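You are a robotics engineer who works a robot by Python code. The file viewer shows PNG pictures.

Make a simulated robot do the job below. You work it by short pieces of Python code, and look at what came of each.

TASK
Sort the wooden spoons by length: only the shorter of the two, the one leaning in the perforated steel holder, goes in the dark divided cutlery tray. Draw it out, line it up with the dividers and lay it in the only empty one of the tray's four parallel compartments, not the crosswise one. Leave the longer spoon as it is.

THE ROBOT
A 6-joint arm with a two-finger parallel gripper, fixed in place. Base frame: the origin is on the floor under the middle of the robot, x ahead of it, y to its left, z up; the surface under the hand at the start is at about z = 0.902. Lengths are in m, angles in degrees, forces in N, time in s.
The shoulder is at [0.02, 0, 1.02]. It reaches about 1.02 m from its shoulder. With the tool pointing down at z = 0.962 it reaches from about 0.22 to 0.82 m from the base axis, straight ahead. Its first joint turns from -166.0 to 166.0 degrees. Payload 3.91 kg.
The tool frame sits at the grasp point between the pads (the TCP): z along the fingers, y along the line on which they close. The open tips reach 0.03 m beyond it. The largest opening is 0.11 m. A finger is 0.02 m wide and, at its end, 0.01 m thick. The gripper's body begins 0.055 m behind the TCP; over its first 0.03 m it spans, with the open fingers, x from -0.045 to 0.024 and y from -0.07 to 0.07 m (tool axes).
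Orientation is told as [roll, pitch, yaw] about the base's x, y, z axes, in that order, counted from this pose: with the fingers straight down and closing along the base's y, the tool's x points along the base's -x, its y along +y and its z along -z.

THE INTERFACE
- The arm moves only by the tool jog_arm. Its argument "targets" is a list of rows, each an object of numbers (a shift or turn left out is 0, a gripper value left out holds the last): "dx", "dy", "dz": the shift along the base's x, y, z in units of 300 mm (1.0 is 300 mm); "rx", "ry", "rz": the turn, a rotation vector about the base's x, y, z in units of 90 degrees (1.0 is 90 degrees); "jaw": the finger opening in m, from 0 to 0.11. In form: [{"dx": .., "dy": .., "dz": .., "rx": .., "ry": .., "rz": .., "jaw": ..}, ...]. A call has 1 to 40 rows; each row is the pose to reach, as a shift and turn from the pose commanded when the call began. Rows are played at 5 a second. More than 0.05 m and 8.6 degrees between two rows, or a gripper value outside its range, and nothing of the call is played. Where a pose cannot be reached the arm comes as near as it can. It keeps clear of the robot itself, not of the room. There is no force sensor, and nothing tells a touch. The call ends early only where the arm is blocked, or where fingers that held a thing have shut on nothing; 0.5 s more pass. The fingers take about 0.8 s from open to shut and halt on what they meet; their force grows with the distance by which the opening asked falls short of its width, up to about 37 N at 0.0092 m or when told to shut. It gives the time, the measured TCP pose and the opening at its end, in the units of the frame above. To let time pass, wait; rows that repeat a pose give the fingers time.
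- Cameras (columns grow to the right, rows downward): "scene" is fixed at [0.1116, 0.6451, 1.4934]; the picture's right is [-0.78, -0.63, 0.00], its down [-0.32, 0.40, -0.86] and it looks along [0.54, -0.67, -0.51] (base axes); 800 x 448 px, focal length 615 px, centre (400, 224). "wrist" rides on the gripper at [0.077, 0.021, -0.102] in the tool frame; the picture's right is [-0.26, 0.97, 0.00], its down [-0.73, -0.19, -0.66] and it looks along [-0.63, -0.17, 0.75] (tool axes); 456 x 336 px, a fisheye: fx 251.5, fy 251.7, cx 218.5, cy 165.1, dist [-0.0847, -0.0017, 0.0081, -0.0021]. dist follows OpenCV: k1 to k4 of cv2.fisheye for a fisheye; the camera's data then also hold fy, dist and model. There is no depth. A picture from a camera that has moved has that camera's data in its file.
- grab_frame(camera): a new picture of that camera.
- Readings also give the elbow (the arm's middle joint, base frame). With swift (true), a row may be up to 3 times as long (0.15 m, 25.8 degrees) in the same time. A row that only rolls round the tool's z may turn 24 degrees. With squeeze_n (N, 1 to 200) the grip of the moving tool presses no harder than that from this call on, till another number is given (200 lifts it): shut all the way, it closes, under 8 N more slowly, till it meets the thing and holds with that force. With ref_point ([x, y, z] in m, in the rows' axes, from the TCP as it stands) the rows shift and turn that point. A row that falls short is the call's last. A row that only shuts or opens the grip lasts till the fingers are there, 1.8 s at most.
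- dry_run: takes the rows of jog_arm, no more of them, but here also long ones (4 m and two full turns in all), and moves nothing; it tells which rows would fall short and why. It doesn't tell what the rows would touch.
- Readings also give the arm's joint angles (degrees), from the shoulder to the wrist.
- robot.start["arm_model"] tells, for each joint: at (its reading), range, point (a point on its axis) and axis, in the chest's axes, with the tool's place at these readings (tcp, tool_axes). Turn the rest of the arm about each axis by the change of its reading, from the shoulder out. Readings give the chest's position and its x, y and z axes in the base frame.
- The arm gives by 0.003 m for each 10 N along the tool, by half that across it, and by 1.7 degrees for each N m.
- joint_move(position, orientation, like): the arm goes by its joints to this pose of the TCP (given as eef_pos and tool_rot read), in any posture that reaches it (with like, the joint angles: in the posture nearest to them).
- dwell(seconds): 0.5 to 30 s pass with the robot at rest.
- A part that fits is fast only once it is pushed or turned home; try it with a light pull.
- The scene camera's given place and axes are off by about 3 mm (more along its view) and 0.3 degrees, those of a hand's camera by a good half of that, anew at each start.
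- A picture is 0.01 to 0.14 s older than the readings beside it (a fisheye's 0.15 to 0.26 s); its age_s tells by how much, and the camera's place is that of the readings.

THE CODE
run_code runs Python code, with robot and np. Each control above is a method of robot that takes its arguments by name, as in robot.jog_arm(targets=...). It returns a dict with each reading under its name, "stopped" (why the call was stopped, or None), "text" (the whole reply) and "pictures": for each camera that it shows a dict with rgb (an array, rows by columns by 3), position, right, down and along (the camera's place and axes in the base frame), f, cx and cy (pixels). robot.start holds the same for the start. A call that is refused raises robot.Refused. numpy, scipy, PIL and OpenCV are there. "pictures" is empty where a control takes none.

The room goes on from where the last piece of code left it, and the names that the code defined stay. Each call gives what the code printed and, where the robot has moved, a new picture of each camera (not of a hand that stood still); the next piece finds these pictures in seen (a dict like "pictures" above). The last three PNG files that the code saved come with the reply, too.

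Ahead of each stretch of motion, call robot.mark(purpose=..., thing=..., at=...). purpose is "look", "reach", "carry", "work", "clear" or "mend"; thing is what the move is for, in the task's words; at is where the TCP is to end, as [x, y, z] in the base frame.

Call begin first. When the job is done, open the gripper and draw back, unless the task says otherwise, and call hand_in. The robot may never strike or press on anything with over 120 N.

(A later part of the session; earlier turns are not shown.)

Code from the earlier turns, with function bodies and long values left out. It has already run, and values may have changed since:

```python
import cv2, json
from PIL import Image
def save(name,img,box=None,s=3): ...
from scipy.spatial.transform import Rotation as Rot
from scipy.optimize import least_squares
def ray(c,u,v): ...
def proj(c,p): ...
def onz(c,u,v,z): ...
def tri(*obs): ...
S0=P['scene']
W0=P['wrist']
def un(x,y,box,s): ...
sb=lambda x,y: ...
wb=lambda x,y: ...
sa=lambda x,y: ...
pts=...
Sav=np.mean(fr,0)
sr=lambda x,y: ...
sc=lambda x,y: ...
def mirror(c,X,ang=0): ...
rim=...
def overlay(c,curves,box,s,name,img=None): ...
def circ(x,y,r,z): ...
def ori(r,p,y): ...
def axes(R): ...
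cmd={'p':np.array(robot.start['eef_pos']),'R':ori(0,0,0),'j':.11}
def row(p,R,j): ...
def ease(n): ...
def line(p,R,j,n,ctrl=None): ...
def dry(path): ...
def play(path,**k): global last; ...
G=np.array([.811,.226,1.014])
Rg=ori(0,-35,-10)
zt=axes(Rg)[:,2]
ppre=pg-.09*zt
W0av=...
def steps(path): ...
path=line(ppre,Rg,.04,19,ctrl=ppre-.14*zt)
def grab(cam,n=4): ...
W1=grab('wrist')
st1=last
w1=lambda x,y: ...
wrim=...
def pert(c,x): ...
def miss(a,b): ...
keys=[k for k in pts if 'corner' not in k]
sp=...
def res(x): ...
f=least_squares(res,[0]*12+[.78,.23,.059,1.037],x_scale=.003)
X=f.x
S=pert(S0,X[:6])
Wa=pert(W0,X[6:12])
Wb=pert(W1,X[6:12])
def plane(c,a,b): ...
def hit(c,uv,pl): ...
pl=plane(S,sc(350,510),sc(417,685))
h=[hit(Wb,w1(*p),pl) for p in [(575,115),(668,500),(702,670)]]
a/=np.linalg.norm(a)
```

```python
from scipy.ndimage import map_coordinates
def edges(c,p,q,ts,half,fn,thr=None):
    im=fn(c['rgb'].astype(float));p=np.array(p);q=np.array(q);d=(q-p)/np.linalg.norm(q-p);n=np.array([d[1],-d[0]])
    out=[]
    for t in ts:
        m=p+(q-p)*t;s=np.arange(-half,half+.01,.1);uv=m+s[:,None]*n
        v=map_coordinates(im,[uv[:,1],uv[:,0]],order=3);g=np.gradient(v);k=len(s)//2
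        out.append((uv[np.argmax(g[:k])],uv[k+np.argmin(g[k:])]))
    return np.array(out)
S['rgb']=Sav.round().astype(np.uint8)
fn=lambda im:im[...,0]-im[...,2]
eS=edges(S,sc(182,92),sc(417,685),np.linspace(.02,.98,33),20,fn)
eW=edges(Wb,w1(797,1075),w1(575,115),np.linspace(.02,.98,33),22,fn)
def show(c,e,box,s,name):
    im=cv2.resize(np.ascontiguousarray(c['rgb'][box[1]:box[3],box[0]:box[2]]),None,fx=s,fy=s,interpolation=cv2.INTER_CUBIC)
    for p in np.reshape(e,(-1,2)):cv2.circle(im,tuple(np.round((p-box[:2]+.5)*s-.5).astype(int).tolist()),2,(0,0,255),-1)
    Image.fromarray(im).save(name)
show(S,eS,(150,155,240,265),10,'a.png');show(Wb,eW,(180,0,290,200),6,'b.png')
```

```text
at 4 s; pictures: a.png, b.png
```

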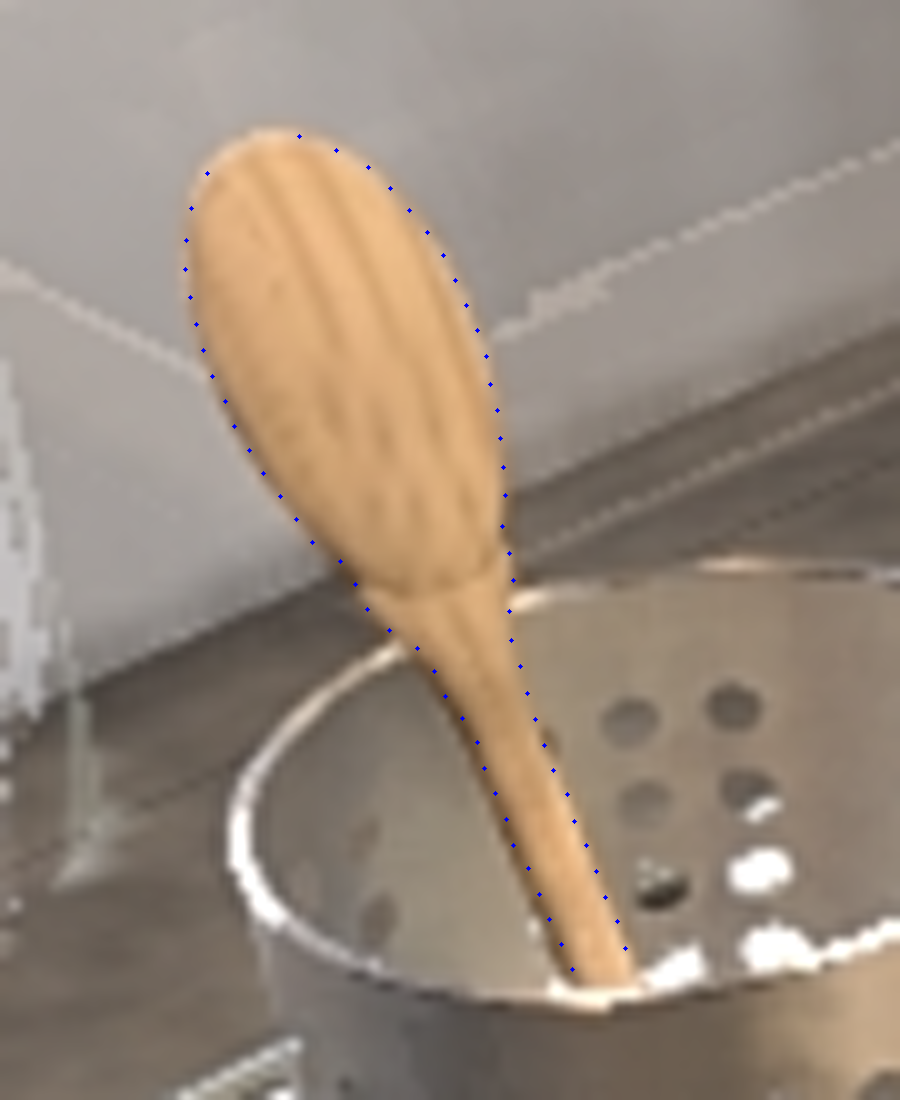

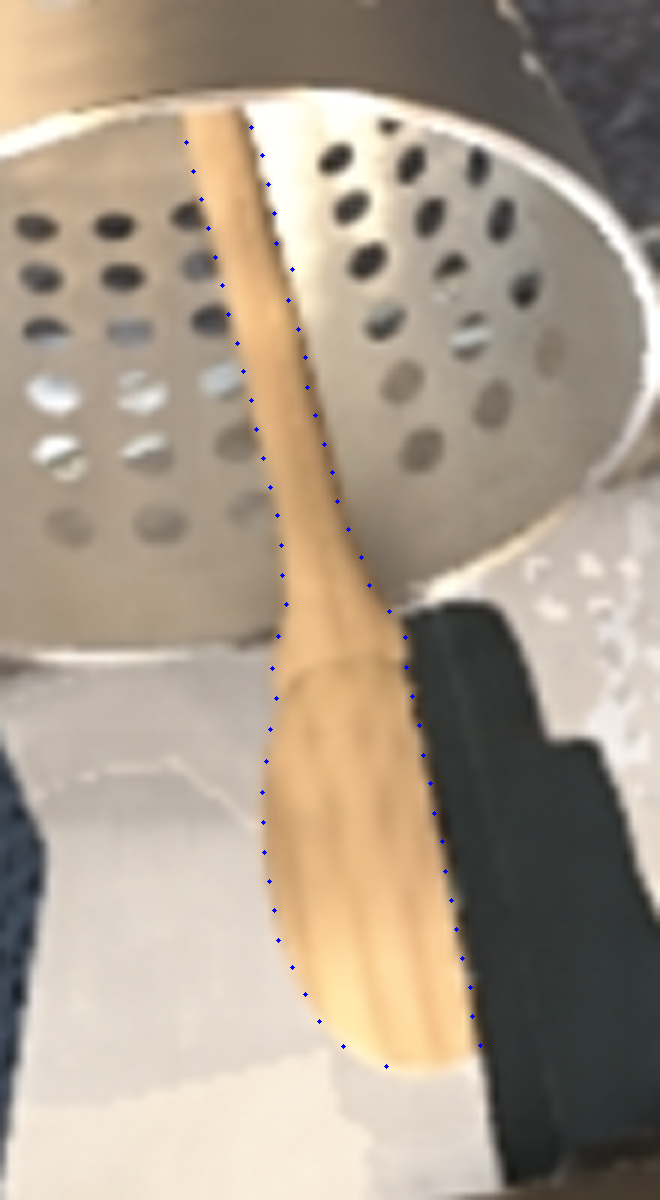

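```python
def planefit(c,uvs):
    D=np.array([ray(c,*u)[1] for u in uvs]);return np.array(c['position']),np.linalg.svd(D)[2][-1]
mS=eS.mean(1);mW=eW.mean(1)
for extra in ([],[sc(473,805),sc(545,975),sc(590,1088)]):
    pS=planefit(S,list(mS[22:])+extra);pW=planefit(Wb,mW[18:])
    a=np.cross(pS[1],pW[1]);a/=np.linalg.norm(a)*np.sign(a[2])
    print(a,np.degrees(np.arcsin(a[2])),np.degrees(np.arctan2(a[1],a[0])),'plane angle',np.degrees(np.arccos(abs(pS[1]@pW[1]))))
for i in range(14,33,2):
    p=hit(Wb,mW[i],pS);w=np.linalg.norm(ray(Wb,*eW[i,0])[1]-ray(Wb,*eW[i,1])[1])*np.linalg.norm(p-Wb['position']);print('W',i,p,round(w,4))
for i in range(0,33,2):
    p=hit(S,mS[i],pW);w=np.linalg.norm(ray(S,*eS[i,0])[1]-ray(S,*eS[i,1])[1])*np.linalg.norm(p-S['position']);print('S',i,p,round(w,4))
p=hit(Wb,mW[22],pS);bot=p+a*(.906-p[2])/a[2];print('bottom',bot,np.hypot(*(bot[:2]-X[12:14])))
# finger check
def fingers(st,gap=None):
    A=axes(ori(*st['tool_rot']));p=np.array(st['eef_pos']);g=(gap or st['finger_gap'])/2
    return [[p+A@np.array(v) for v in [(.01,s*g,-.03),(.01,s*g,.03),(-.01,s*g,.03),(-.01,s*g,-.03)]] for s in(1,-1)]
Wg=dict(Wb);Wg['rgb']=(255*(W1['rgb']/255.)**.6).astype(np.uint8)
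overlay(Wg,fingers(st1)+[circ(*X[12:16]),[bot,bot+.24*a]],(120,0,320,230),5,'a.png')
```

```text
[ 0.6304 -0.1498  0.7616] 49.6088115430412 -13.370070104609551 plane angle 14.621767789376023
[ 0.6311 -0.15    0.7611] 49.55762533139002 -13.370304985224957 plane angle 14.623416498193297
W 14 [0.8308 0.2305 1.0408] 0.0209
W 16 [0.8246 0.2321 1.0339] 0.0129
W 18 [0.8191 0.2333 1.0267] 0.0103
W 20 [0.8136 0.2344 1.0195] 0.0094
W 22 [0.8089 0.2352 1.0117] 0.0091
W 24 [0.8024 0.237  1.0053] 0.0093
W 26 [0.7976 0.2377 0.9973] 0.0091
W 28 [0.7915 0.2393 0.9904] 0.0093
W 30 [0.7843 0.2415 0.9845] 0.01
W 32 [0.7789 0.2425 0.9764] 0.0098
S 0 [0.8832 0.2178 1.0916] 0.0141
S 2 [0.8765 0.2194 1.0863] 0.0276
S 4 [0.8702 0.2209 1.0807] 0.0332
S 6 [0.864  0.2224 1.0751] 0.0362
S 8 [0.8577 0.2238 1.0696] 0.0365
S 10 [0.8523 0.2251 1.0636] 0.0357
S 12 [0.8468 0.2264 1.0577] 0.0328
S 14 [0.8428 0.2274 1.0509] 0.0287
S 16 [0.8378 0.2286 1.0447] 0.0221
S 18 [0.8316 0.23   1.0392] 0.0187
S 20 [0.8262 0.2313 1.0333] 0.0116
S 22 [0.8205 0.2327 1.0276] 0.0096
S 24 [0.816  0.2337 1.0211] 0.0089
S 26 [0.8104 0.2351 1.0154] 0.0092
S 28 [0.8052 0.2363 1.0094] 0.0086
S 30 [0.8007 0.2374 1.0029] 0.0085
S 32 [0.7956 0.2386 0.9969] 0.0079
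bottom [0.7213 0.256  0.906 ] 0.06155377443729394
at 4 s; pictures: a.png
```

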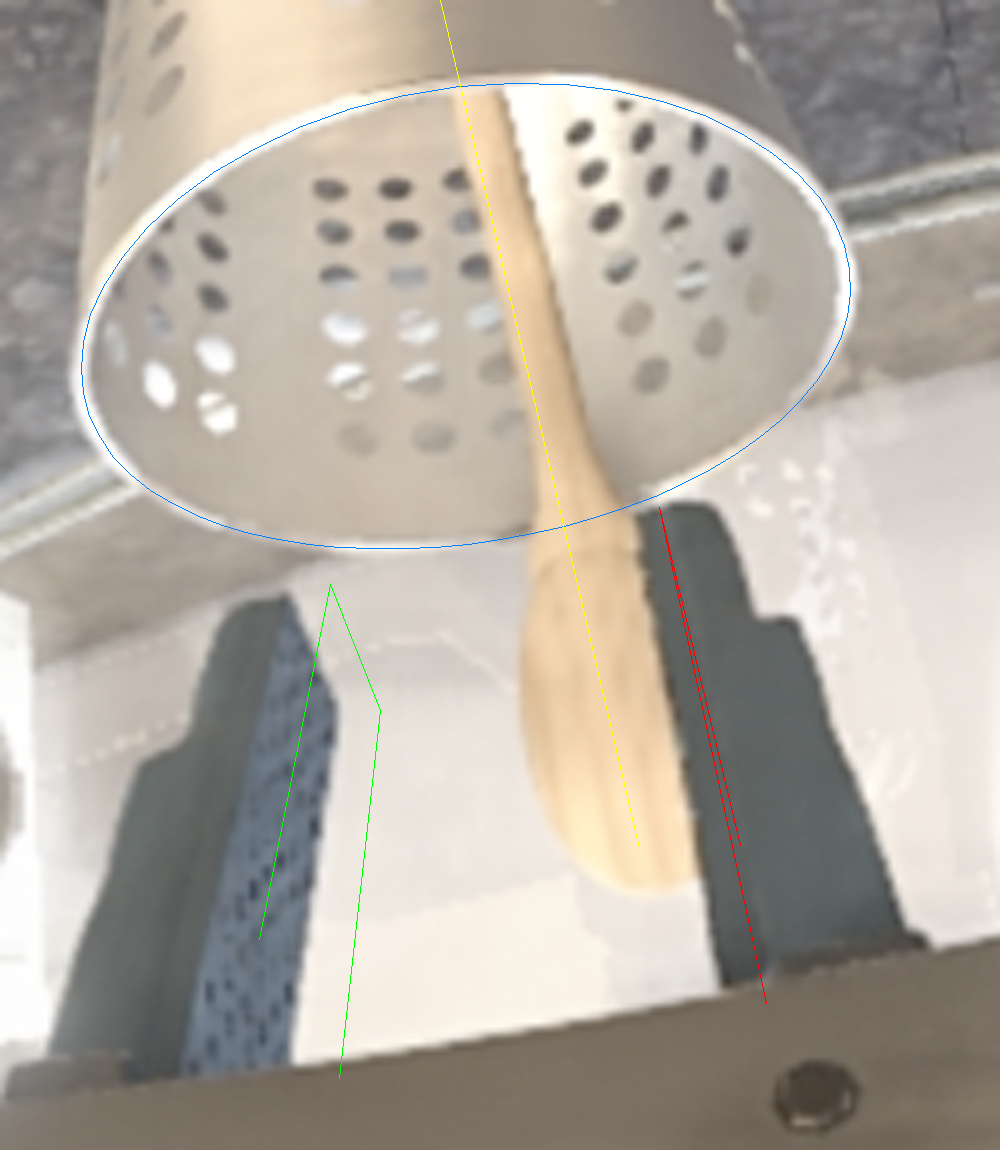

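```python
g=lambda im:(255*(im/255.)**.6).astype(np.uint8)
save('a.png',g(W0av),(70,75,400,235),5)
save('b.png',g(W1['rgb']),(120,85,320,225),7)
save('c.png',Sav.round().astype(np.uint8),(520,30,660,170),7)
```

```text
at 4 s; pictures: a.png, b.png, c.png
```

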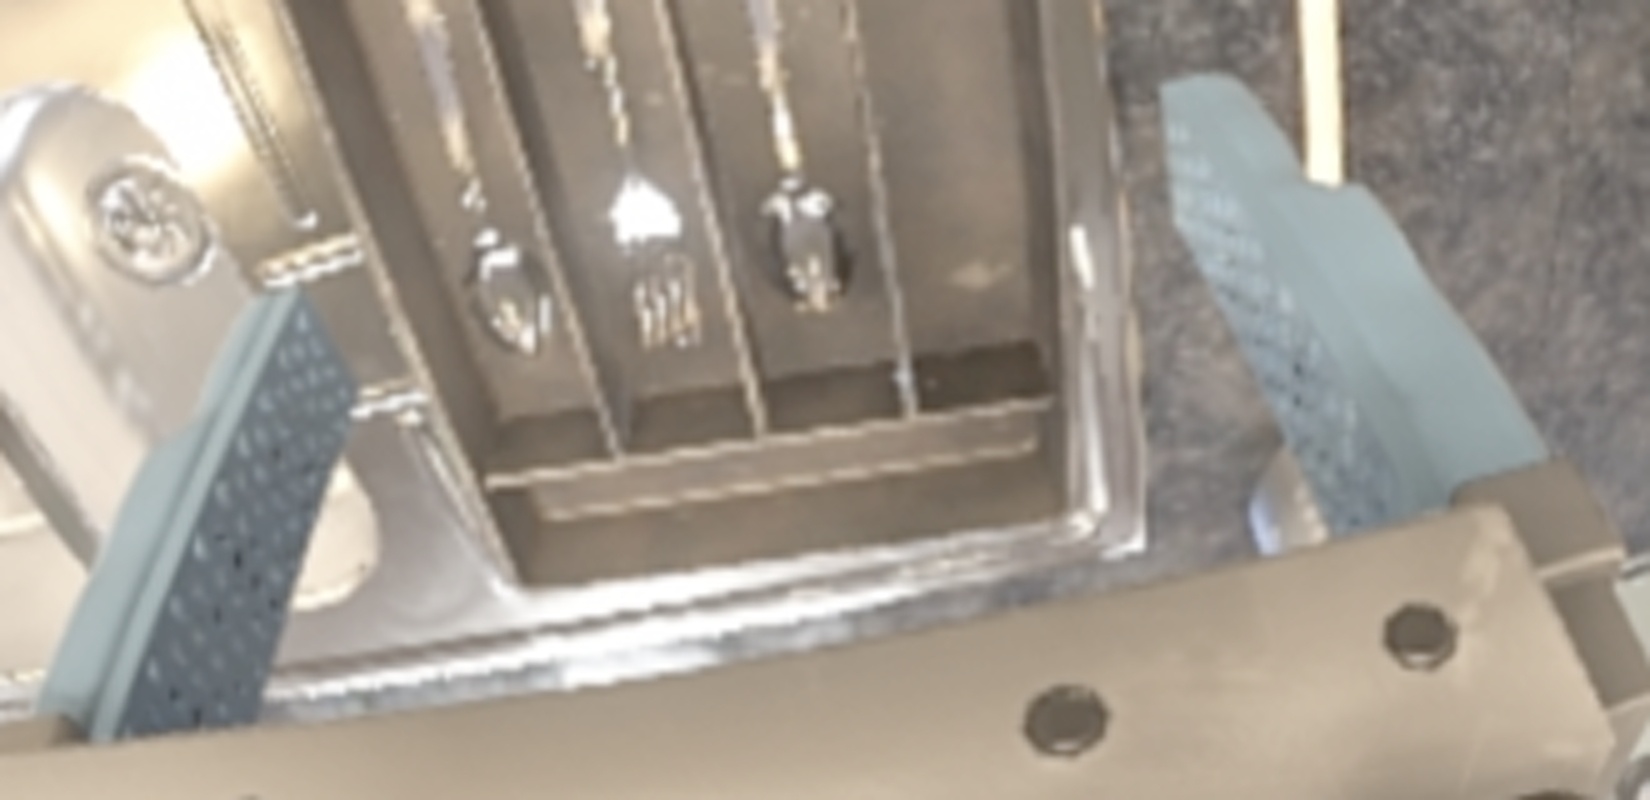

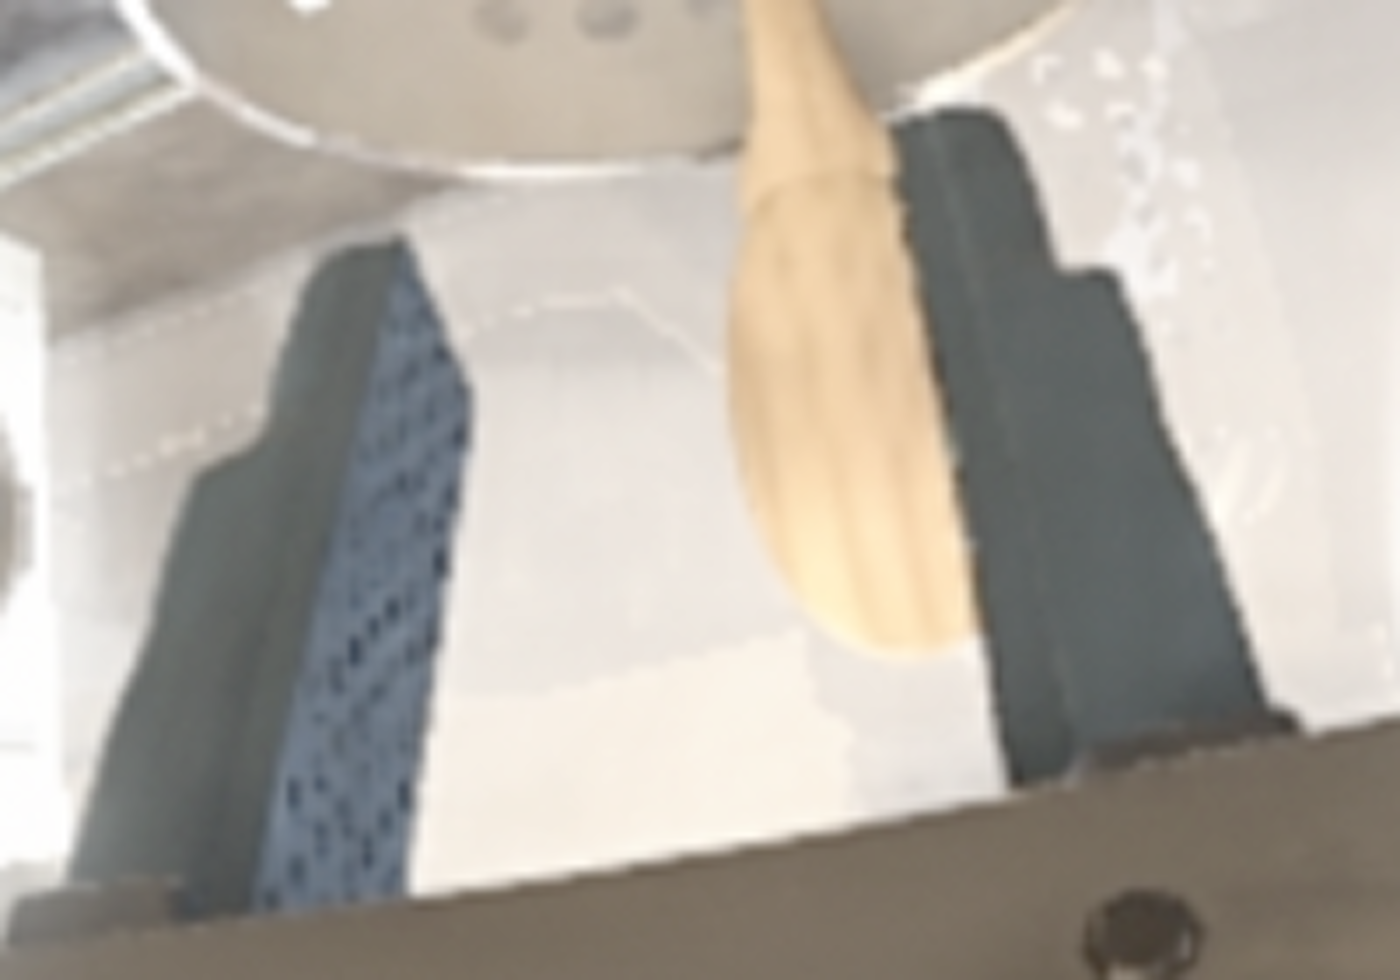

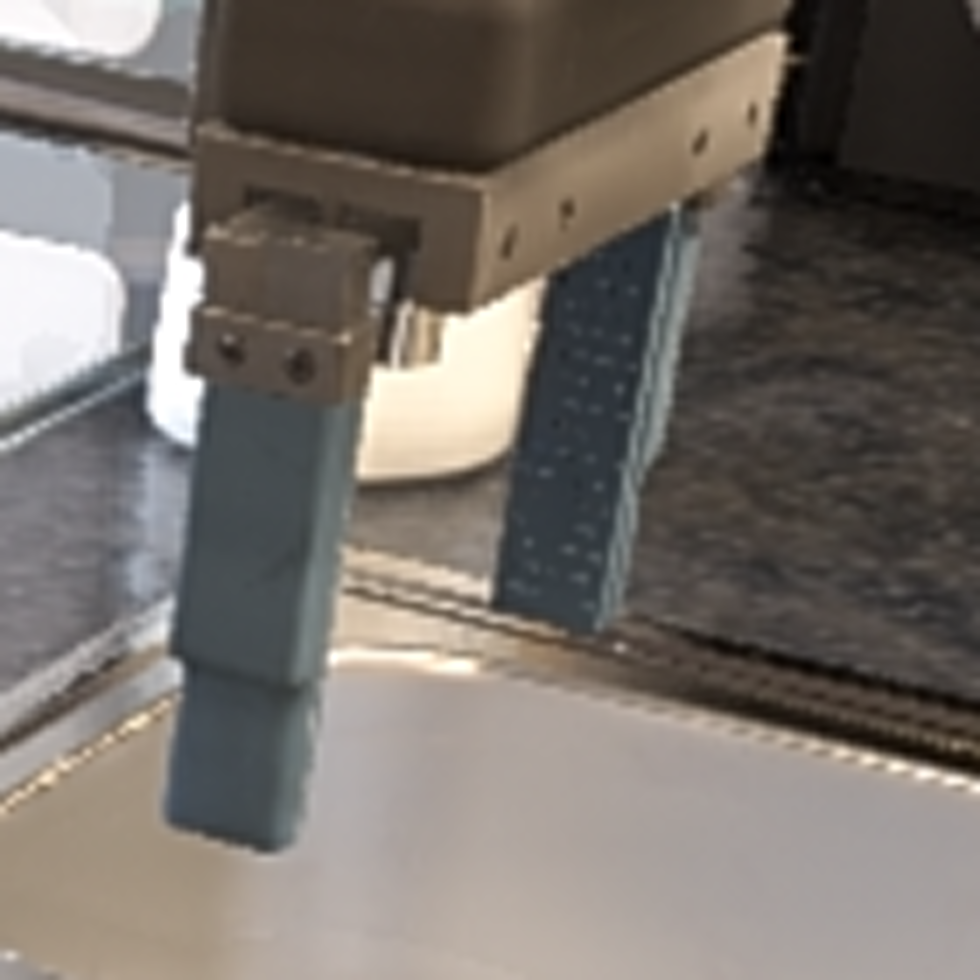

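```python
wa=lambda x,y:un(x,y,(70,75),5);wc=lambda x,y:un(x,y,(120,85),7);sd=lambda x,y:un(x,y,(520,30),7)
st0=robot.start
def T(st,v): return np.array(st['eef_pos'])+np.array(v)@axes(ori(*st['tool_rot'])).T
def res2(x,verbose=False):
    o=list(res(x[:16]))
    S=pert(S0,x[:6]);Wa=pert(W0,x[6:12]);Wb=pert(W1,x[6:12])
    g0,g1,hw,tz,sx,sz,y1,y2=x[16:24]
    o+=[(g0-.055)/.0005,(g1-.0205)/.0006,(hw-.01)/.0005,(tz-.03)/.0007,(sx-.024)/.001]
    obs=[(Wa,st0,(hw,-g0,tz),wa(300,283)),(Wa,st0,(-hw,-g0,tz),wa(360,388)),(Wa,st0,(hw,g0,tz),wa(1162,85)),(Wa,st0,(-hw,g0,tz),wa(1174,222)),
     (Wb,st1,(hw,-g1,tz),wc(404,234)),(Wb,st1,(-hw,-g1,tz),wc(474,395)),(Wb,st1,(hw,g1,tz),wc(887,126)),
     (S,st0,(hw,-g0,tz),sd(597,634)),(S,st0,(-hw,-g0,tz),sd(494,607)),
     (Wa,st0,(sx,y1,sz),wa(1066,720)),(Wa,st0,(sx,y2,sz),wa(1420,635)),(Wa,st0,(sx,-y1,sz),wb(356,721)),(Wa,st0,(sx,-y2,sz),wb(229,725)),
     (S,st0,(sx,y2,sz),sd(509,243)),(S,st0,(sx,y1,sz),sd(567,211)),(S,st0,(sx,-y1,sz),sd(702,141)),(S,st0,(sx,-y2,sz),sd(753,113))]
    for c,st,v,uv in obs:
        e=proj(c,T(st,v))[0]-uv;o+=list(e/.7)
        if verbose:print(np.round(v,3),e)
    return np.array(o)
f=least_squares(res2,list(X[:16])+[.055,.0205,.01,.03,.024,-.065,.028,.053],x_scale=.003);X=f.x;print(X,np.abs(f.fun).max());res2(X,True)
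print(np.sqrt(np.diag(np.linalg.inv(f.jac.T@f.jac))))
S=pert(S0,X[:6]);Wa=pert(W0,X[6:12]);Wb=pert(W1,X[6:12]);S['rgb']=Sav.round().astype(np.uint8);Wa['rgb']=W0av
for k,(a_,b) in sp.items():print(k,tri((S,*sc(*a_)),(Wb,*w1(*b))))
for k,(a_,b) in pts.items(): print(k,*tri((S,*sb(*a_)),(Wa,*wb(*b))))
pS=planefit(S,list(mS[22:])+extra);pW=planefit(Wb,mW[18:])
a=np.cross(pS[1],pW[1]);a/=np.linalg.norm(a)*np.sign(a[2]);print(a,np.degrees(np.arcsin(a[2])),np.degrees(np.arctan2(a[1],a[0])))
for i in range(14,33,4):print(i,hit(Wb,mW[i],pS))
p=hit(Wb,mW[24],pS);bot=p+a*(.906-p[2])/a[2];print('bottom',bot,np.hypot(*(bot[:2]-X[12:14])))
rc=p+a*(X[15]-p[2])/a[2];print('rim',rc,np.hypot(*(rc[:2]-X[12:14])))
```

```text
[-0.0003  0.0035 -0.0016 -0.0009 -0.0006 -0.0036  0.001   0.0005 -0.
 -0.0024  0.0061  0.001   0.779   0.2343  0.0587  1.0329  0.0557  0.0219
  0.0096  0.0299  0.0213 -0.063   0.0258  0.0471] 6.241071926989881
[ 0.01  -0.056  0.03 ] [-1.1349  0.5597]
[-0.01  -0.056  0.03 ] [-1.4043  1.3813]
[0.01  0.056 0.03 ] [-2.1608 -0.3436]
[-0.01   0.056  0.03 ] [-1.8912 -1.1599]
[ 0.01  -0.022  0.03 ] [ 3.4426 -0.1222]
[-0.01  -0.022  0.03 ] [3.0883 0.9491]
[0.01  0.022 0.03 ] [ 4.3688 -0.9227]
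[ 0.01  -0.056  0.03 ] [ 0.8672 -0.2375]
[-0.01  -0.056  0.03 ] [ 0.6452 -0.0692]
[ 0.021  0.026 -0.063] [-0.6657 -0.239 ]
[ 0.021  0.047 -0.063] [-0.6553 -0.4029]
[ 0.021 -0.026 -0.063] [-0.8183  0.4183]
[ 0.021 -0.047 -0.063] [-0.651   0.6377]
[ 0.021  0.047 -0.063] [-0.7372  0.3688]
[ 0.021  0.026 -0.063] [-0.2927  0.2957]
[ 0.021 -0.026 -0.063] [ 0.0616 -0.153 ]
[ 0.021 -0.047 -0.063] [ 0.2945 -0.1531]
[0.0021 0.0018 0.001  0.0022 0.0023 0.0012 0.0003 0.0005 0.0009 0.0017
 0.0021 0.0016 0.0012 0.0005 0.0003 0.0009 0.0003 0.0003 0.0002 0.0006
 0.0004 0.0008 0.0003 0.0005]
neckL (array([0.8406, 0.2409, 1.0416]), [0.0012, 0.0012])
neckR (array([0.8328, 0.221 , 1.0435]), [0.0, 0.0])
neckC (array([0.8374, 0.2308, 1.0396]), [0.0005, 0.0005])
tip (array([0.8711, 0.2256, 1.1007]), [0.0009, 0.0009])
div3 far [0.6253 0.0103 0.9512] [0.0002, 0.0002]
div2 far [ 0.6235 -0.053   0.9488] [0.0006, 0.0006]
div1 far [ 0.6179 -0.1146  0.9504] [0.0002, 0.0002]
cross R [ 0.6166 -0.1749  0.9496] [0.0001, 0.0001]
cross L [0.6337 0.07   0.951 ] [0.0002, 0.0002]
div3 near [0.3584 0.0296 0.9503] [0.0003, 0.0003]
div2 near [ 0.3544 -0.0327  0.9498] [0.0, 0.0]
div1 near [ 0.3505 -0.0961  0.9494] [0.0008, 0.0008]
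corner nearL [0.3577 0.0947 0.954 ] [0.0006, 0.0006]
corner nearR [ 0.3396 -0.1561  0.9549] [0.0004, 0.0004]
corner farL [0.6955 0.077  0.9622] [0.0027, 0.0027]
corner farR [ 0.6861 -0.1894  0.9491] [0.0002, 0.0002]
[ 0.6214 -0.1428  0.7704] 50.38904921516133 -12.944684519750332
14 [0.8306 0.2328 1.0414]
18 [0.8191 0.2355 1.0272]
22 [0.8092 0.2372 1.0121]
26 [0.798  0.2397 0.9976]
30 [0.785  0.2433 0.9845]
bottom [0.7224 0.2575 0.906 ] 0.06119005948920082
rim [0.8247 0.234  1.0329] 0.045722465550457
at 4 s; pictures: none, as the robot has not moved
```

```python
def res2(x,verbose=False):
    o=list(res(x[:16]))
    S=pert(S0,x[:6]);Wa=pert(W0,x[6:12]);Wb=pert(W1,x[6:12])
    g0,g1,hw,tz,sx,sz,y1,y2,c0,c1=x[16:26]
    o+=[(g0-.055)/.001,(g1-.0205)/.002,(hw-.01)/.0005,(tz-.03)/.0007,(sx-.024)/.002,c0/.002]
    obs=[(Wa,st0,(hw,c0-g0,tz),wa(300,283)),(Wa,st0,(-hw,c0-g0,tz),wa(360,388)),(Wa,st0,(hw,c0+g0,tz),wa(1162,85)),(Wa,st0,(-hw,c0+g0,tz),wa(1174,222)),
     (Wb,st1,(hw,c1-g1,tz),wc(404,234)),(Wb,st1,(-hw,c1-g1,tz),wc(474,395)),(Wb,st1,(hw,c1+g1,tz),wc(887,126)),
     (S,st0,(hw,c0-g0,tz),sd(597,634)),(S,st0,(-hw,c0-g0,tz),sd(494,607)),
     (Wa,st0,(sx,y1,sz),wa(1066,720)),(Wa,st0,(sx,y2,sz),wa(1420,635)),(Wa,st0,(sx,-y1,sz),wb(356,721)),(Wa,st0,(sx,-y2,sz),wb(229,725)),
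     (S,st0,(sx,y2,sz),sd(509,243)),(S,st0,(sx,y1,sz),sd(567,211)),(S,st0,(sx,-y1,sz),sd(702,141)),(S,st0,(sx,-y2,sz),sd(753,113))]
    for c,st,v,uv in obs:
        e=proj(c,T(st,v))[0]-uv;o+=list(e/.7)
        if verbose:print(np.round(v,3),e)
    return np.array(o)
f=least_squares(res2,list(X[:24])+[0,0],x_scale=.003);X=f.x;print(X,np.abs(f.fun).max());res2(X,True)
S=pert(S0,X[:6]);Wa=pert(W0,X[6:12]);Wb=pert(W1,X[6:12]);S['rgb']=Sav.round().astype(np.uint8);Wa['rgb']=W0av
for k,(a_,b) in sp.items():print(k,tri((S,*sc(*a_)),(Wb,*w1(*b))))
for k,(a_,b) in pts.items(): print(k,*tri((S,*sb(*a_)),(Wa,*wb(*b))))
pS=planefit(S,list(mS[22:])+extra);pW=planefit(Wb,mW[18:])
a=np.cross(pS[1],pW[1]);a/=np.linalg.norm(a)*np.sign(a[2]);print(a,np.degrees(np.arcsin(a[2])),np.degrees(np.arctan2(a[1],a[0])))
for i in range(14,33,4):print(i,hit(Wb,mW[i],pS))
p=hit(Wb,mW[24],pS);bot=p+a*(.906-p[2])/a[2];print('bottom',bot,np.hypot(*(bot[:2]-X[12:14])))
rc=p+a*(X[15]-p[2])/a[2];print('rim',rc,np.hypot(*(rc[:2]-X[12:14])))
```

```text
[ 0.0014  0.0023 -0.0008 -0.0017 -0.0013 -0.0033  0.0007  0.0007  0.0006
 -0.0031  0.001  -0.0009  0.7793  0.2326  0.0588  1.0327  0.0556  0.0215
  0.0095  0.0299  0.0224 -0.0636  0.0251  0.0458 -0.0002 -0.0036] 2.1883451944067036
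[ 0.01  -0.056  0.03 ] [ 0.2901 -0.0499]
[-0.01  -0.056  0.03 ] [-0.0183  0.789 ]
[0.01  0.055 0.03 ] [-0.3473 -0.7114]
[-0.01   0.055  0.03 ] [-0.1254 -1.5318]
[ 0.01  -0.025  0.03 ] [0.3434 0.5401]
[-0.01  -0.025  0.03 ] [0.1628 1.4346]
[0.01  0.018 0.03 ] [-0.062  -0.1126]
[ 0.01  -0.056  0.03 ] [0.1209 0.0493]
[-0.01  -0.056  0.03 ] [-0.041   0.2229]
[ 0.022  0.025 -0.064] [-0.0527 -0.1424]
[ 0.022  0.046 -0.064] [ 0.0135 -0.1381]
[ 0.022 -0.025 -0.064] [-0.0334  0.0791]
[ 0.022 -0.046 -0.064] [0.1482 0.2035]
[ 0.022  0.046 -0.064] [-0.0651  0.0104]
[ 0.022  0.025 -0.064] [0.1591 0.043 ]
[ 0.022 -0.025 -0.064] [ 0.042 -0.181]
[ 0.022 -0.046 -0.064] [ 0.1135 -0.1051]
neckL (array([0.8415, 0.239 , 1.0411]), [0.0012, 0.0012])
neckR (array([0.8337, 0.219 , 1.043 ]), [0.0, 0.0])
neckC (array([0.8384, 0.2288, 1.039 ]), [0.0005, 0.0005])
tip (array([0.8718, 0.2237, 1.1004]), [0.0009, 0.0009])
div3 far [0.6265 0.0071 0.9495] [0.0001, 0.0001]
div2 far [ 0.6249 -0.0565  0.947 ] [0.0006, 0.0006]
div1 far [ 0.6194 -0.1185  0.9484] [0.0002, 0.0002]
cross R [ 0.6184 -0.1794  0.9474] [0.0002, 0.0002]
cross L [0.6349 0.0669 0.9493] [0.0, 0.0]
div3 near [0.3587 0.027  0.9492] [0.0003, 0.0003]
div2 near [ 0.3546 -0.0355  0.9486] [0.0001, 0.0001]
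div1 near [ 0.3507 -0.0992  0.948 ] [0.0007, 0.0007]
corner nearL [0.358  0.0922 0.9529] [0.0006, 0.0006]
corner nearR [ 0.3398 -0.1596  0.9534] [0.0005, 0.0005]
corner farL [0.697  0.0739 0.9604] [0.0025, 0.0025]
corner farR [ 0.6884 -0.1942  0.9467] [0.0001, 0.0001]
[ 0.6215 -0.1433  0.7702] 50.36846591015154 -12.986886282167719
14 [0.8314 0.2309 1.0408]
18 [0.8199 0.2336 1.0266]
22 [0.8099 0.2353 1.0114]
26 [0.7988 0.2378 0.9969]
30 [0.7856 0.2414 0.9838]
bottom [0.7236 0.2555 0.906 ] 0.060225948610951
rim [0.8258 0.232  1.0327] 0.046526456748690326
at 4 s; pictures: none, as the robot has not moved
```

```python
G=np.array([.8063,.2365,1.002]);Rg=ori(0,-35,-13);A=axes(Rg)
off=np.array(st1['eef_pos'])-cmd['p']
pg=G-.023*A[:,2]+.003*A[:,1]
print(pg,off)
robot.mark(purpose='reach',thing='shorter wooden spoon',at=pg.tolist())
path=line(pg-off,Rg,.028,8)
path=[(p,R,.028) for p,R,j in path]
play(path)
W2=pert(grab('wrist'),X[6:12]);S2=pert(grab('scene'),X[:6]);st2=last
overlay(W2,fingers(st2)+[circ(*X[12:16]),[G-.12*a,G,G+.12*a],[G]],(120,0,330,230),5,'a.png')
overlay(S2,fingers(st2)+[circ(*X[12:16]),[G-.12*a,G+.12*a],[G]],(150,145,290,335),6,'b.png')
```

```text
[0.7941 0.2424 1.0208] [ 0.0017  0.0013 -0.0006]
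time_s: 6.2
eef_pos: [0.7923, 0.2433, 1.0217]
tool_rot: [0.4, -35.1, -13.1]
finger_gap: 0.0282
joint angles: [-22.2, 54.0, 0.0, 46.5, -24.4, 52.2, 45.5]
elbow: [0.3189, 0.1214, 1.2927]
joints allow a turn about the tool's z of: [120.0, -210.0]
chest position: [0.0003, 0.0004, 1.0209]
chest axes: [[1.0, 0.0, 0.0], [0.0, 1.0, 0.0], [0.0, 0.0, 1.0]]
cmd [0.7925 0.241  1.0215] [  0. -35. -13.] None
at 6 s; pictures: scene, wrist, a.png, b.png
```

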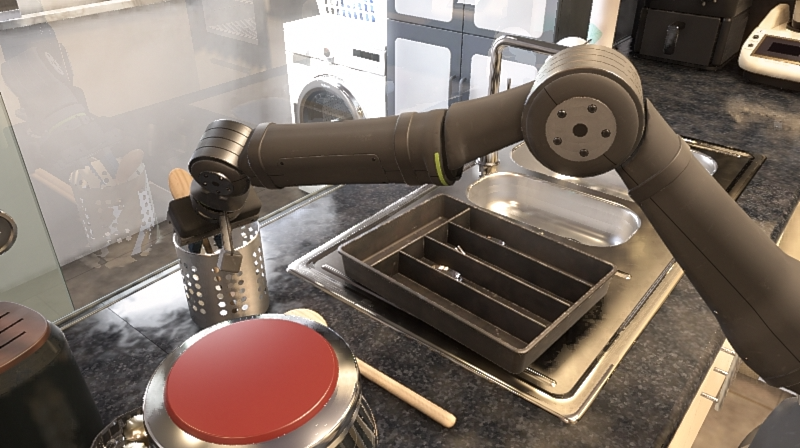

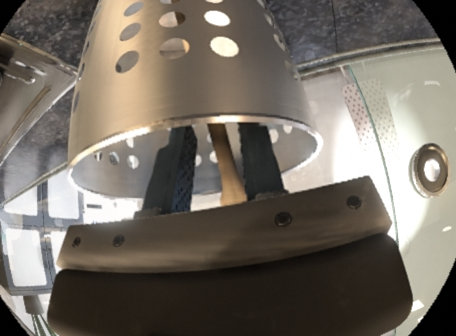

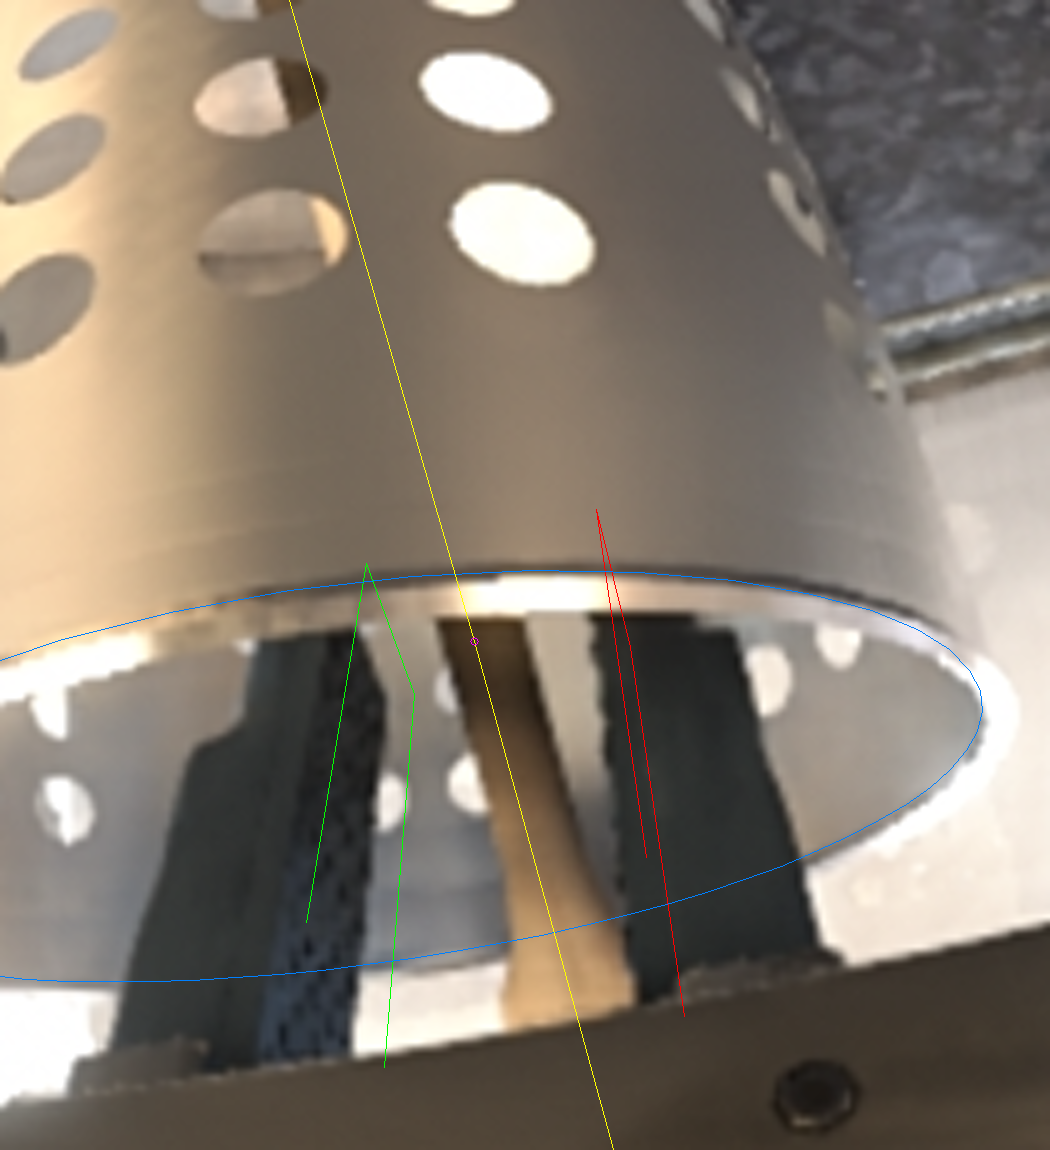

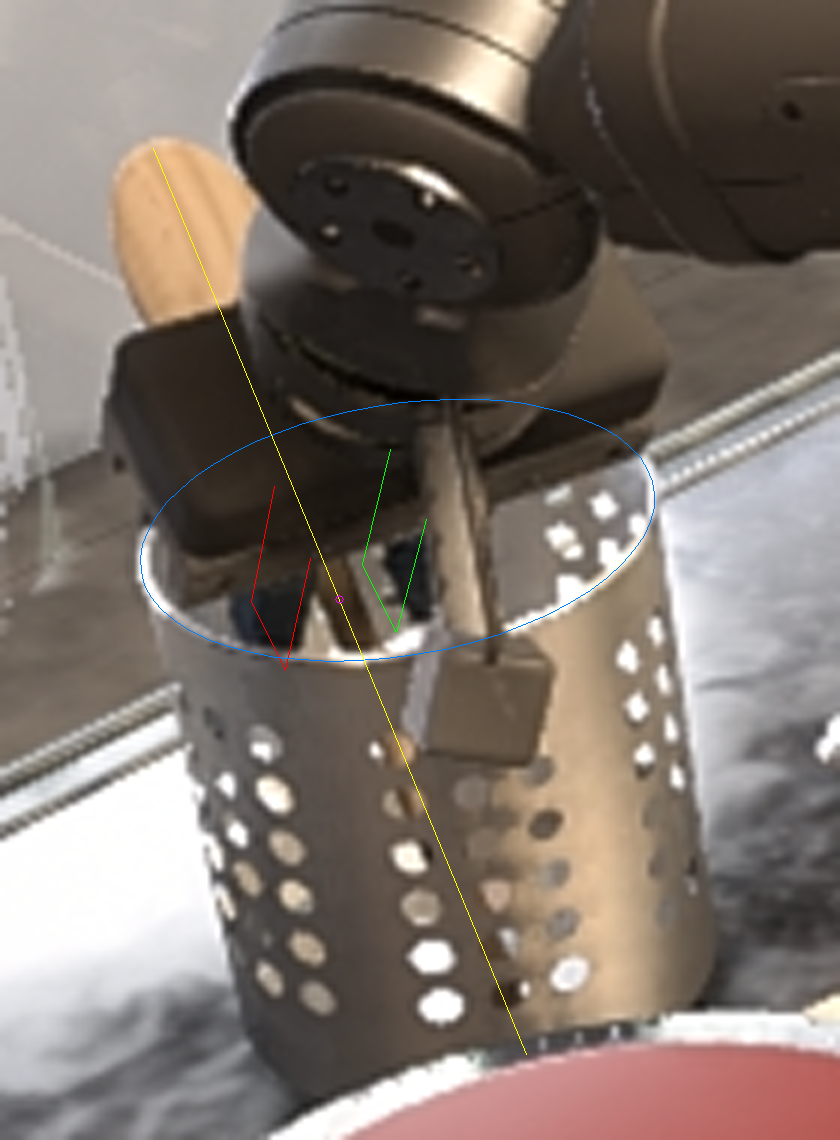

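```python
robot.mark(purpose='reach',thing='shorter wooden spoon',at=pg.tolist())
play([(cmd['p'],cmd['R'],0.)],squeeze_n=30)
W3=pert(grab('wrist'),X[6:12]);S3=pert(grab('scene'),X[:6]);st3=last
overlay(W3,[[G-.12*a,G,G+.12*a],[G]],(120,0,330,230),4,'a.png',g(W3['rgb']))
overlay(S3,[circ(*X[12:16]),[G-.12*a,G+.12*a],[G]],(150,145,290,335),5,'b.png')
```

```text
time_s: 7.5
eef_pos: [0.7923, 0.2433, 1.0217]
tool_rot: [0.4, -35.1, -13.1]
finger_gap: 0.0095
joint angles: [-22.2, 54.0, 0.0, 46.5, -24.4, 52.2, 45.5]
elbow: [0.3197, 0.1206, 1.2949]
joints allow a turn about the tool's z of: [120.0, -210.0]
chest position: [0.0003, 0.0004, 1.0209]
chest axes: [[1.0, 0.0, 0.0], [0.0, 1.0, 0.0], [0.0, 0.0, 1.0]]
cmd [0.7925 0.241  1.0215] [  0. -35. -13.] None
at 8 s; pictures: scene, wrist, a.png, b.png
```

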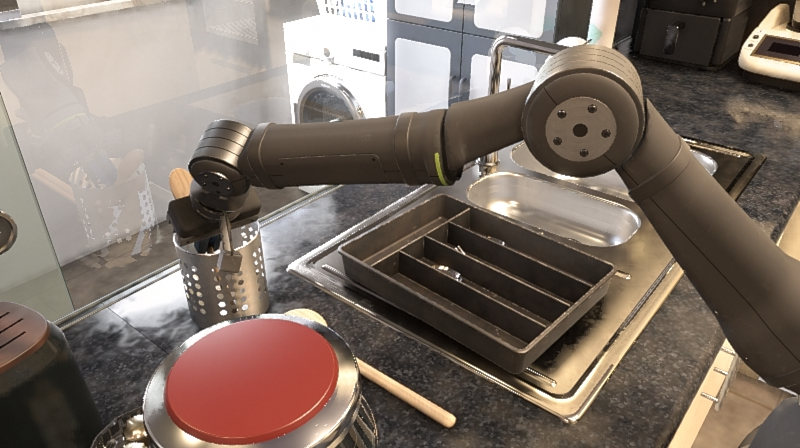

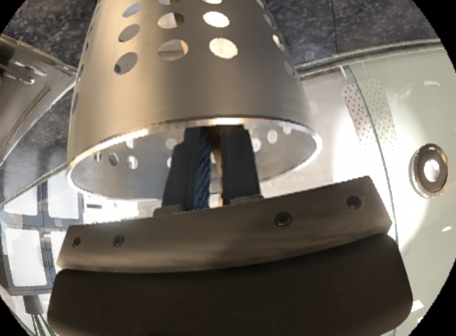

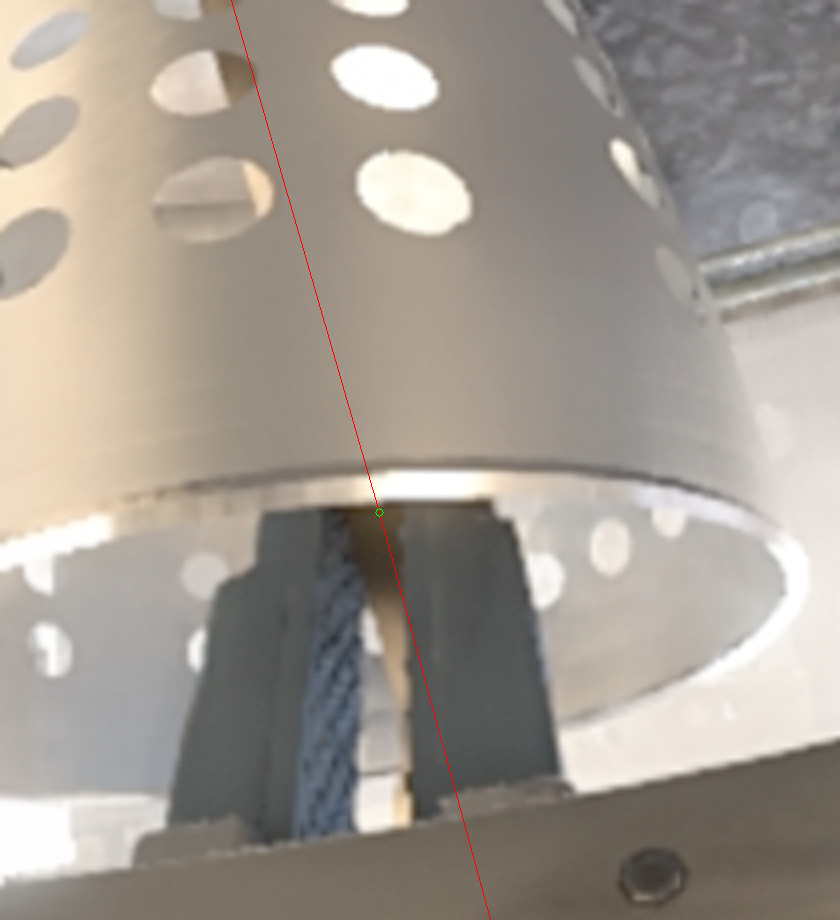

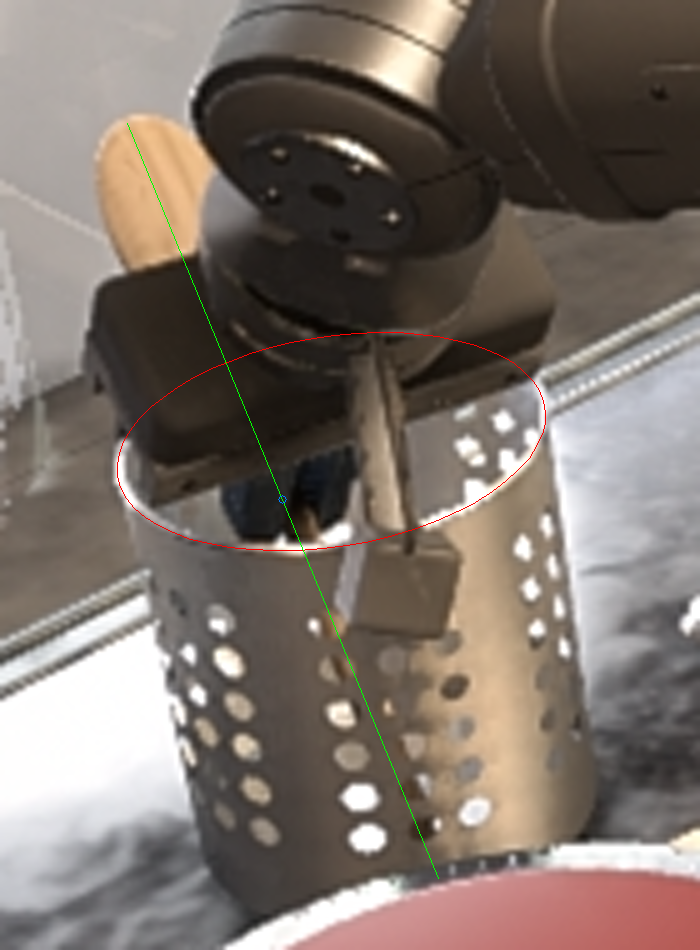

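```python
gt=axes(cmd['R']).T@(G-cmd['p']);at=axes(cmd['R']).T@a;print(gt,at)
Rf=ori(0,15,-4.25);Gh=np.array([.497,.047,1.0])
def bez(ps,n=200):
    t=np.linspace(0,1,n)[:,None];ps=[np.array(p,float)[None] for p in ps]
    while len(ps)>1: ps=[(1-t)*p+t*q for p,q in zip(ps,ps[1:])]
    return ps[0]
h=np.array([.013,-.003,0]);Z=np.array([0,0,1.])
c1=bez([G,G+h+.02*Z,G+h+.03*Z,G+h+.135*Z]);c2=bez([c1[-1],c1[-1]+.09*Z,Gh+[.03,.01,.19],Gh])
C=np.vstack([c1,c2[1:]]);L=np.r_[0,np.cumsum(np.linalg.norm(np.diff(C,axis=0),axis=1))];L1=L[199]
rv=(Rf*cmd['R'].inv()).as_rotvec();path=[]
for s in ease(30)*L[-1]:
    q=np.array([np.interp(s,L,C[:,i]) for i in range(3)]);u=np.clip((s-L1)/(L[-1]-.03-L1),0,1);u=u*u*(3-2*u)
    R=Rot.from_rotvec(rv*u)*cmd['R'];path.append((q-axes(R)@gt,R,0.))
    e=q-.128*axes(R)@at;t=q+.125*axes(R)@at
    print(q,'end',e,round(np.hypot(*(e[:2]-X[12:14])),3),'tip',t)
print(steps(path));dry(path)
```

```text
[-0.0007 -0.0013  0.0243] [-0.9642  0.0001 -0.265 ]
[0.8072 0.2363 1.0034] end [0.7276 0.2546 0.9048] 0.056 tip [0.8849 0.2184 1.0997]
[0.8098 0.2357 1.0077] end [0.7302 0.2541 0.9091] 0.054 tip [0.8874 0.2178 1.104 ]
[0.8132 0.2349 1.0152] end [0.7337 0.2532 0.9166] 0.05 tip [0.8909 0.217  1.1114]
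[0.8162 0.2342 1.0262] end [0.7366 0.2526 0.9277] 0.047 tip [0.8939 0.2163 1.1225]
[0.8179 0.2338 1.0407] end [0.7384 0.2522 0.9421] 0.045 tip [0.8956 0.2159 1.137 ]
[0.8188 0.2336 1.0581] end [0.7392 0.252  0.9595] 0.044 tip [0.8965 0.2157 1.1544]
[0.8191 0.2335 1.0783] end [0.7396 0.2519 0.9797] 0.044 tip [0.8968 0.2156 1.1746]
[0.8193 0.2335 1.101 ] end [0.7397 0.2519 1.0024] 0.044 tip [0.897  0.2156 1.1973]
[0.8193 0.2335 1.1259] end [0.7397 0.2518 1.0273] 0.044 tip [0.897  0.2156 1.2222]
[0.8161 0.2316 1.1522] end [0.7362 0.2499 1.0539] 0.046 tip [0.8941 0.2136 1.2482]
[0.7981 0.2207 1.1709] end [0.7161 0.2391 1.0744] 0.063 tip [0.8782 0.2028 1.2653]
[0.7737 0.2061 1.1801] end [0.6878 0.2245 1.0871] 0.092 tip [0.8576 0.1881 1.2711]
[0.7473 0.1903 1.1835] end [0.656  0.2087 1.0957] 0.126 tip [0.8365 0.1724 1.2693]
[0.7202 0.1741 1.1829] end [0.6225 0.1922 1.1022] 0.162 tip [0.8155 0.1564 1.2618]
[0.6928 0.1579 1.1791] end [0.5885 0.1756 1.1071] 0.199 tip [0.7947 0.1406 1.2494]
[0.6659 0.1419 1.1725] end [0.5552 0.1589 1.1104] 0.236 tip [0.7739 0.1253 1.2331]
[0.6397 0.1265 1.1634] end [0.5236 0.1426 1.112 ] 0.271 tip [0.7531 0.1108 1.2136]
[0.6148 0.112  1.152 ] end [0.4944 0.1269 1.1113] 0.304 tip [0.7325 0.0974 1.1917]
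[0.5917 0.0985 1.1386] end [0.4682 0.1123 1.108 ] 0.334 tip [0.7123 0.0851 1.1684]
[0.5707 0.0865 1.1234] end [0.4452 0.099  1.1018] 0.36 tip [0.6933 0.0742 1.1445]
[0.5523 0.076  1.1068] end [0.4256 0.0875 1.0927] 0.382 tip [0.676  0.0647 1.1207]
[0.5367 0.0673 1.0895] end [0.4094 0.078  1.081 ] 0.401 tip [0.661  0.0568 1.0977]
[0.5241 0.0604 1.0719] end [0.3966 0.0705 1.0674] 0.416 tip [0.6487 0.0506 1.0763]
[0.5145 0.0553 1.0549] end [0.3869 0.065  1.0528] 0.427 tip [0.6392 0.0458 1.057 ]
[0.5076 0.0517 1.0393] end [0.3799 0.0612 1.0382] 0.435 tip [0.6322 0.0425 1.0403]
[0.5029 0.0495 1.0257] end [0.3752 0.0589 1.0249] 0.44 tip [0.6275 0.0402 1.0265]
[0.4999 0.0481 1.0147] end [0.3723 0.0576 1.0138] 0.443 tip [0.6246 0.0389 1.0155]
[0.4982 0.0474 1.0066] end [0.3705 0.0569 1.0058] 0.445 tip [0.6228 0.0382 1.0074]
[0.4973 0.0471 1.0017] end [0.3696 0.0566 1.0008] 0.446 tip [0.6219 0.0378 1.0025]
[0.497 0.047 1.   ] end [0.3694 0.0565 0.9992] 0.446 tip [0.6217 0.0378 1.0008]
(np.float64(0.030608974809813255), np.float64(5.39664491822912))
every row is in reach
at 8 s; pictures: scene, wrist
```

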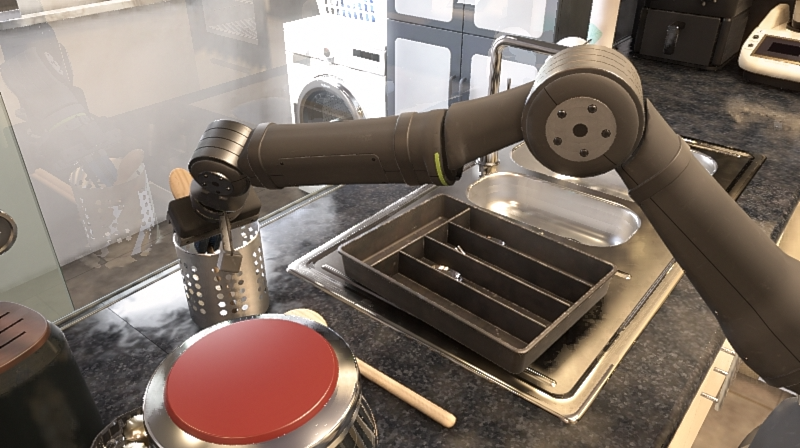

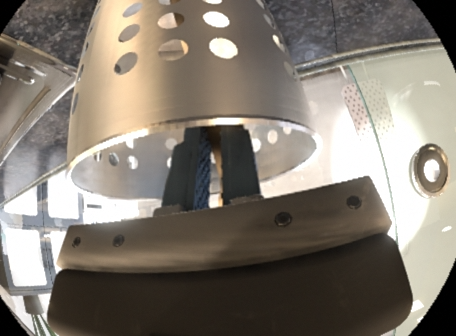

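```python
robot.mark(purpose='carry',thing='shorter wooden spoon',at=path[-1][0].tolist())
play(path)
W4=pert(grab('wrist'),X[6:12]);S4=pert(grab('scene'),X[:6]);st4=last
spn=lambda st:[T(st,gt-.128*at),T(st,gt),T(st,gt+.122*at)]
overlay(W4,[np.linspace(spn(st4)[0],spn(st4)[2],20)],None,3,'a.png',g(W4['rgb']))
overlay(S4,[spn(st4)]+fingers(st4),(320,170,640,390),4,'b.png')
```

```text
time_s: 13.8
eef_pos: [0.5009, 0.0486, 1.0243]
tool_rot: [0.0, 14.8, -4.4]
finger_gap: 0.0095
joint angles: [-4.8, 29.0, 0.0, 83.4, 2.4, 82.3, 8.5]
elbow: [0.1976, 0.0144, 1.4056]
joints allow a turn about the tool's z of: [160.0, -180.0]
chest position: [0.0003, 0.0004, 1.0209]
chest axes: [[1.0, 0.0, 0.0], [0.0, 1.0, 0.0], [0.0, 0.0, 1.0]]
cmd [0.5027 0.0479 1.0236] [ 0.   15.   -4.25] None
at 14 s; pictures: scene, wrist, a.png, b.png
```

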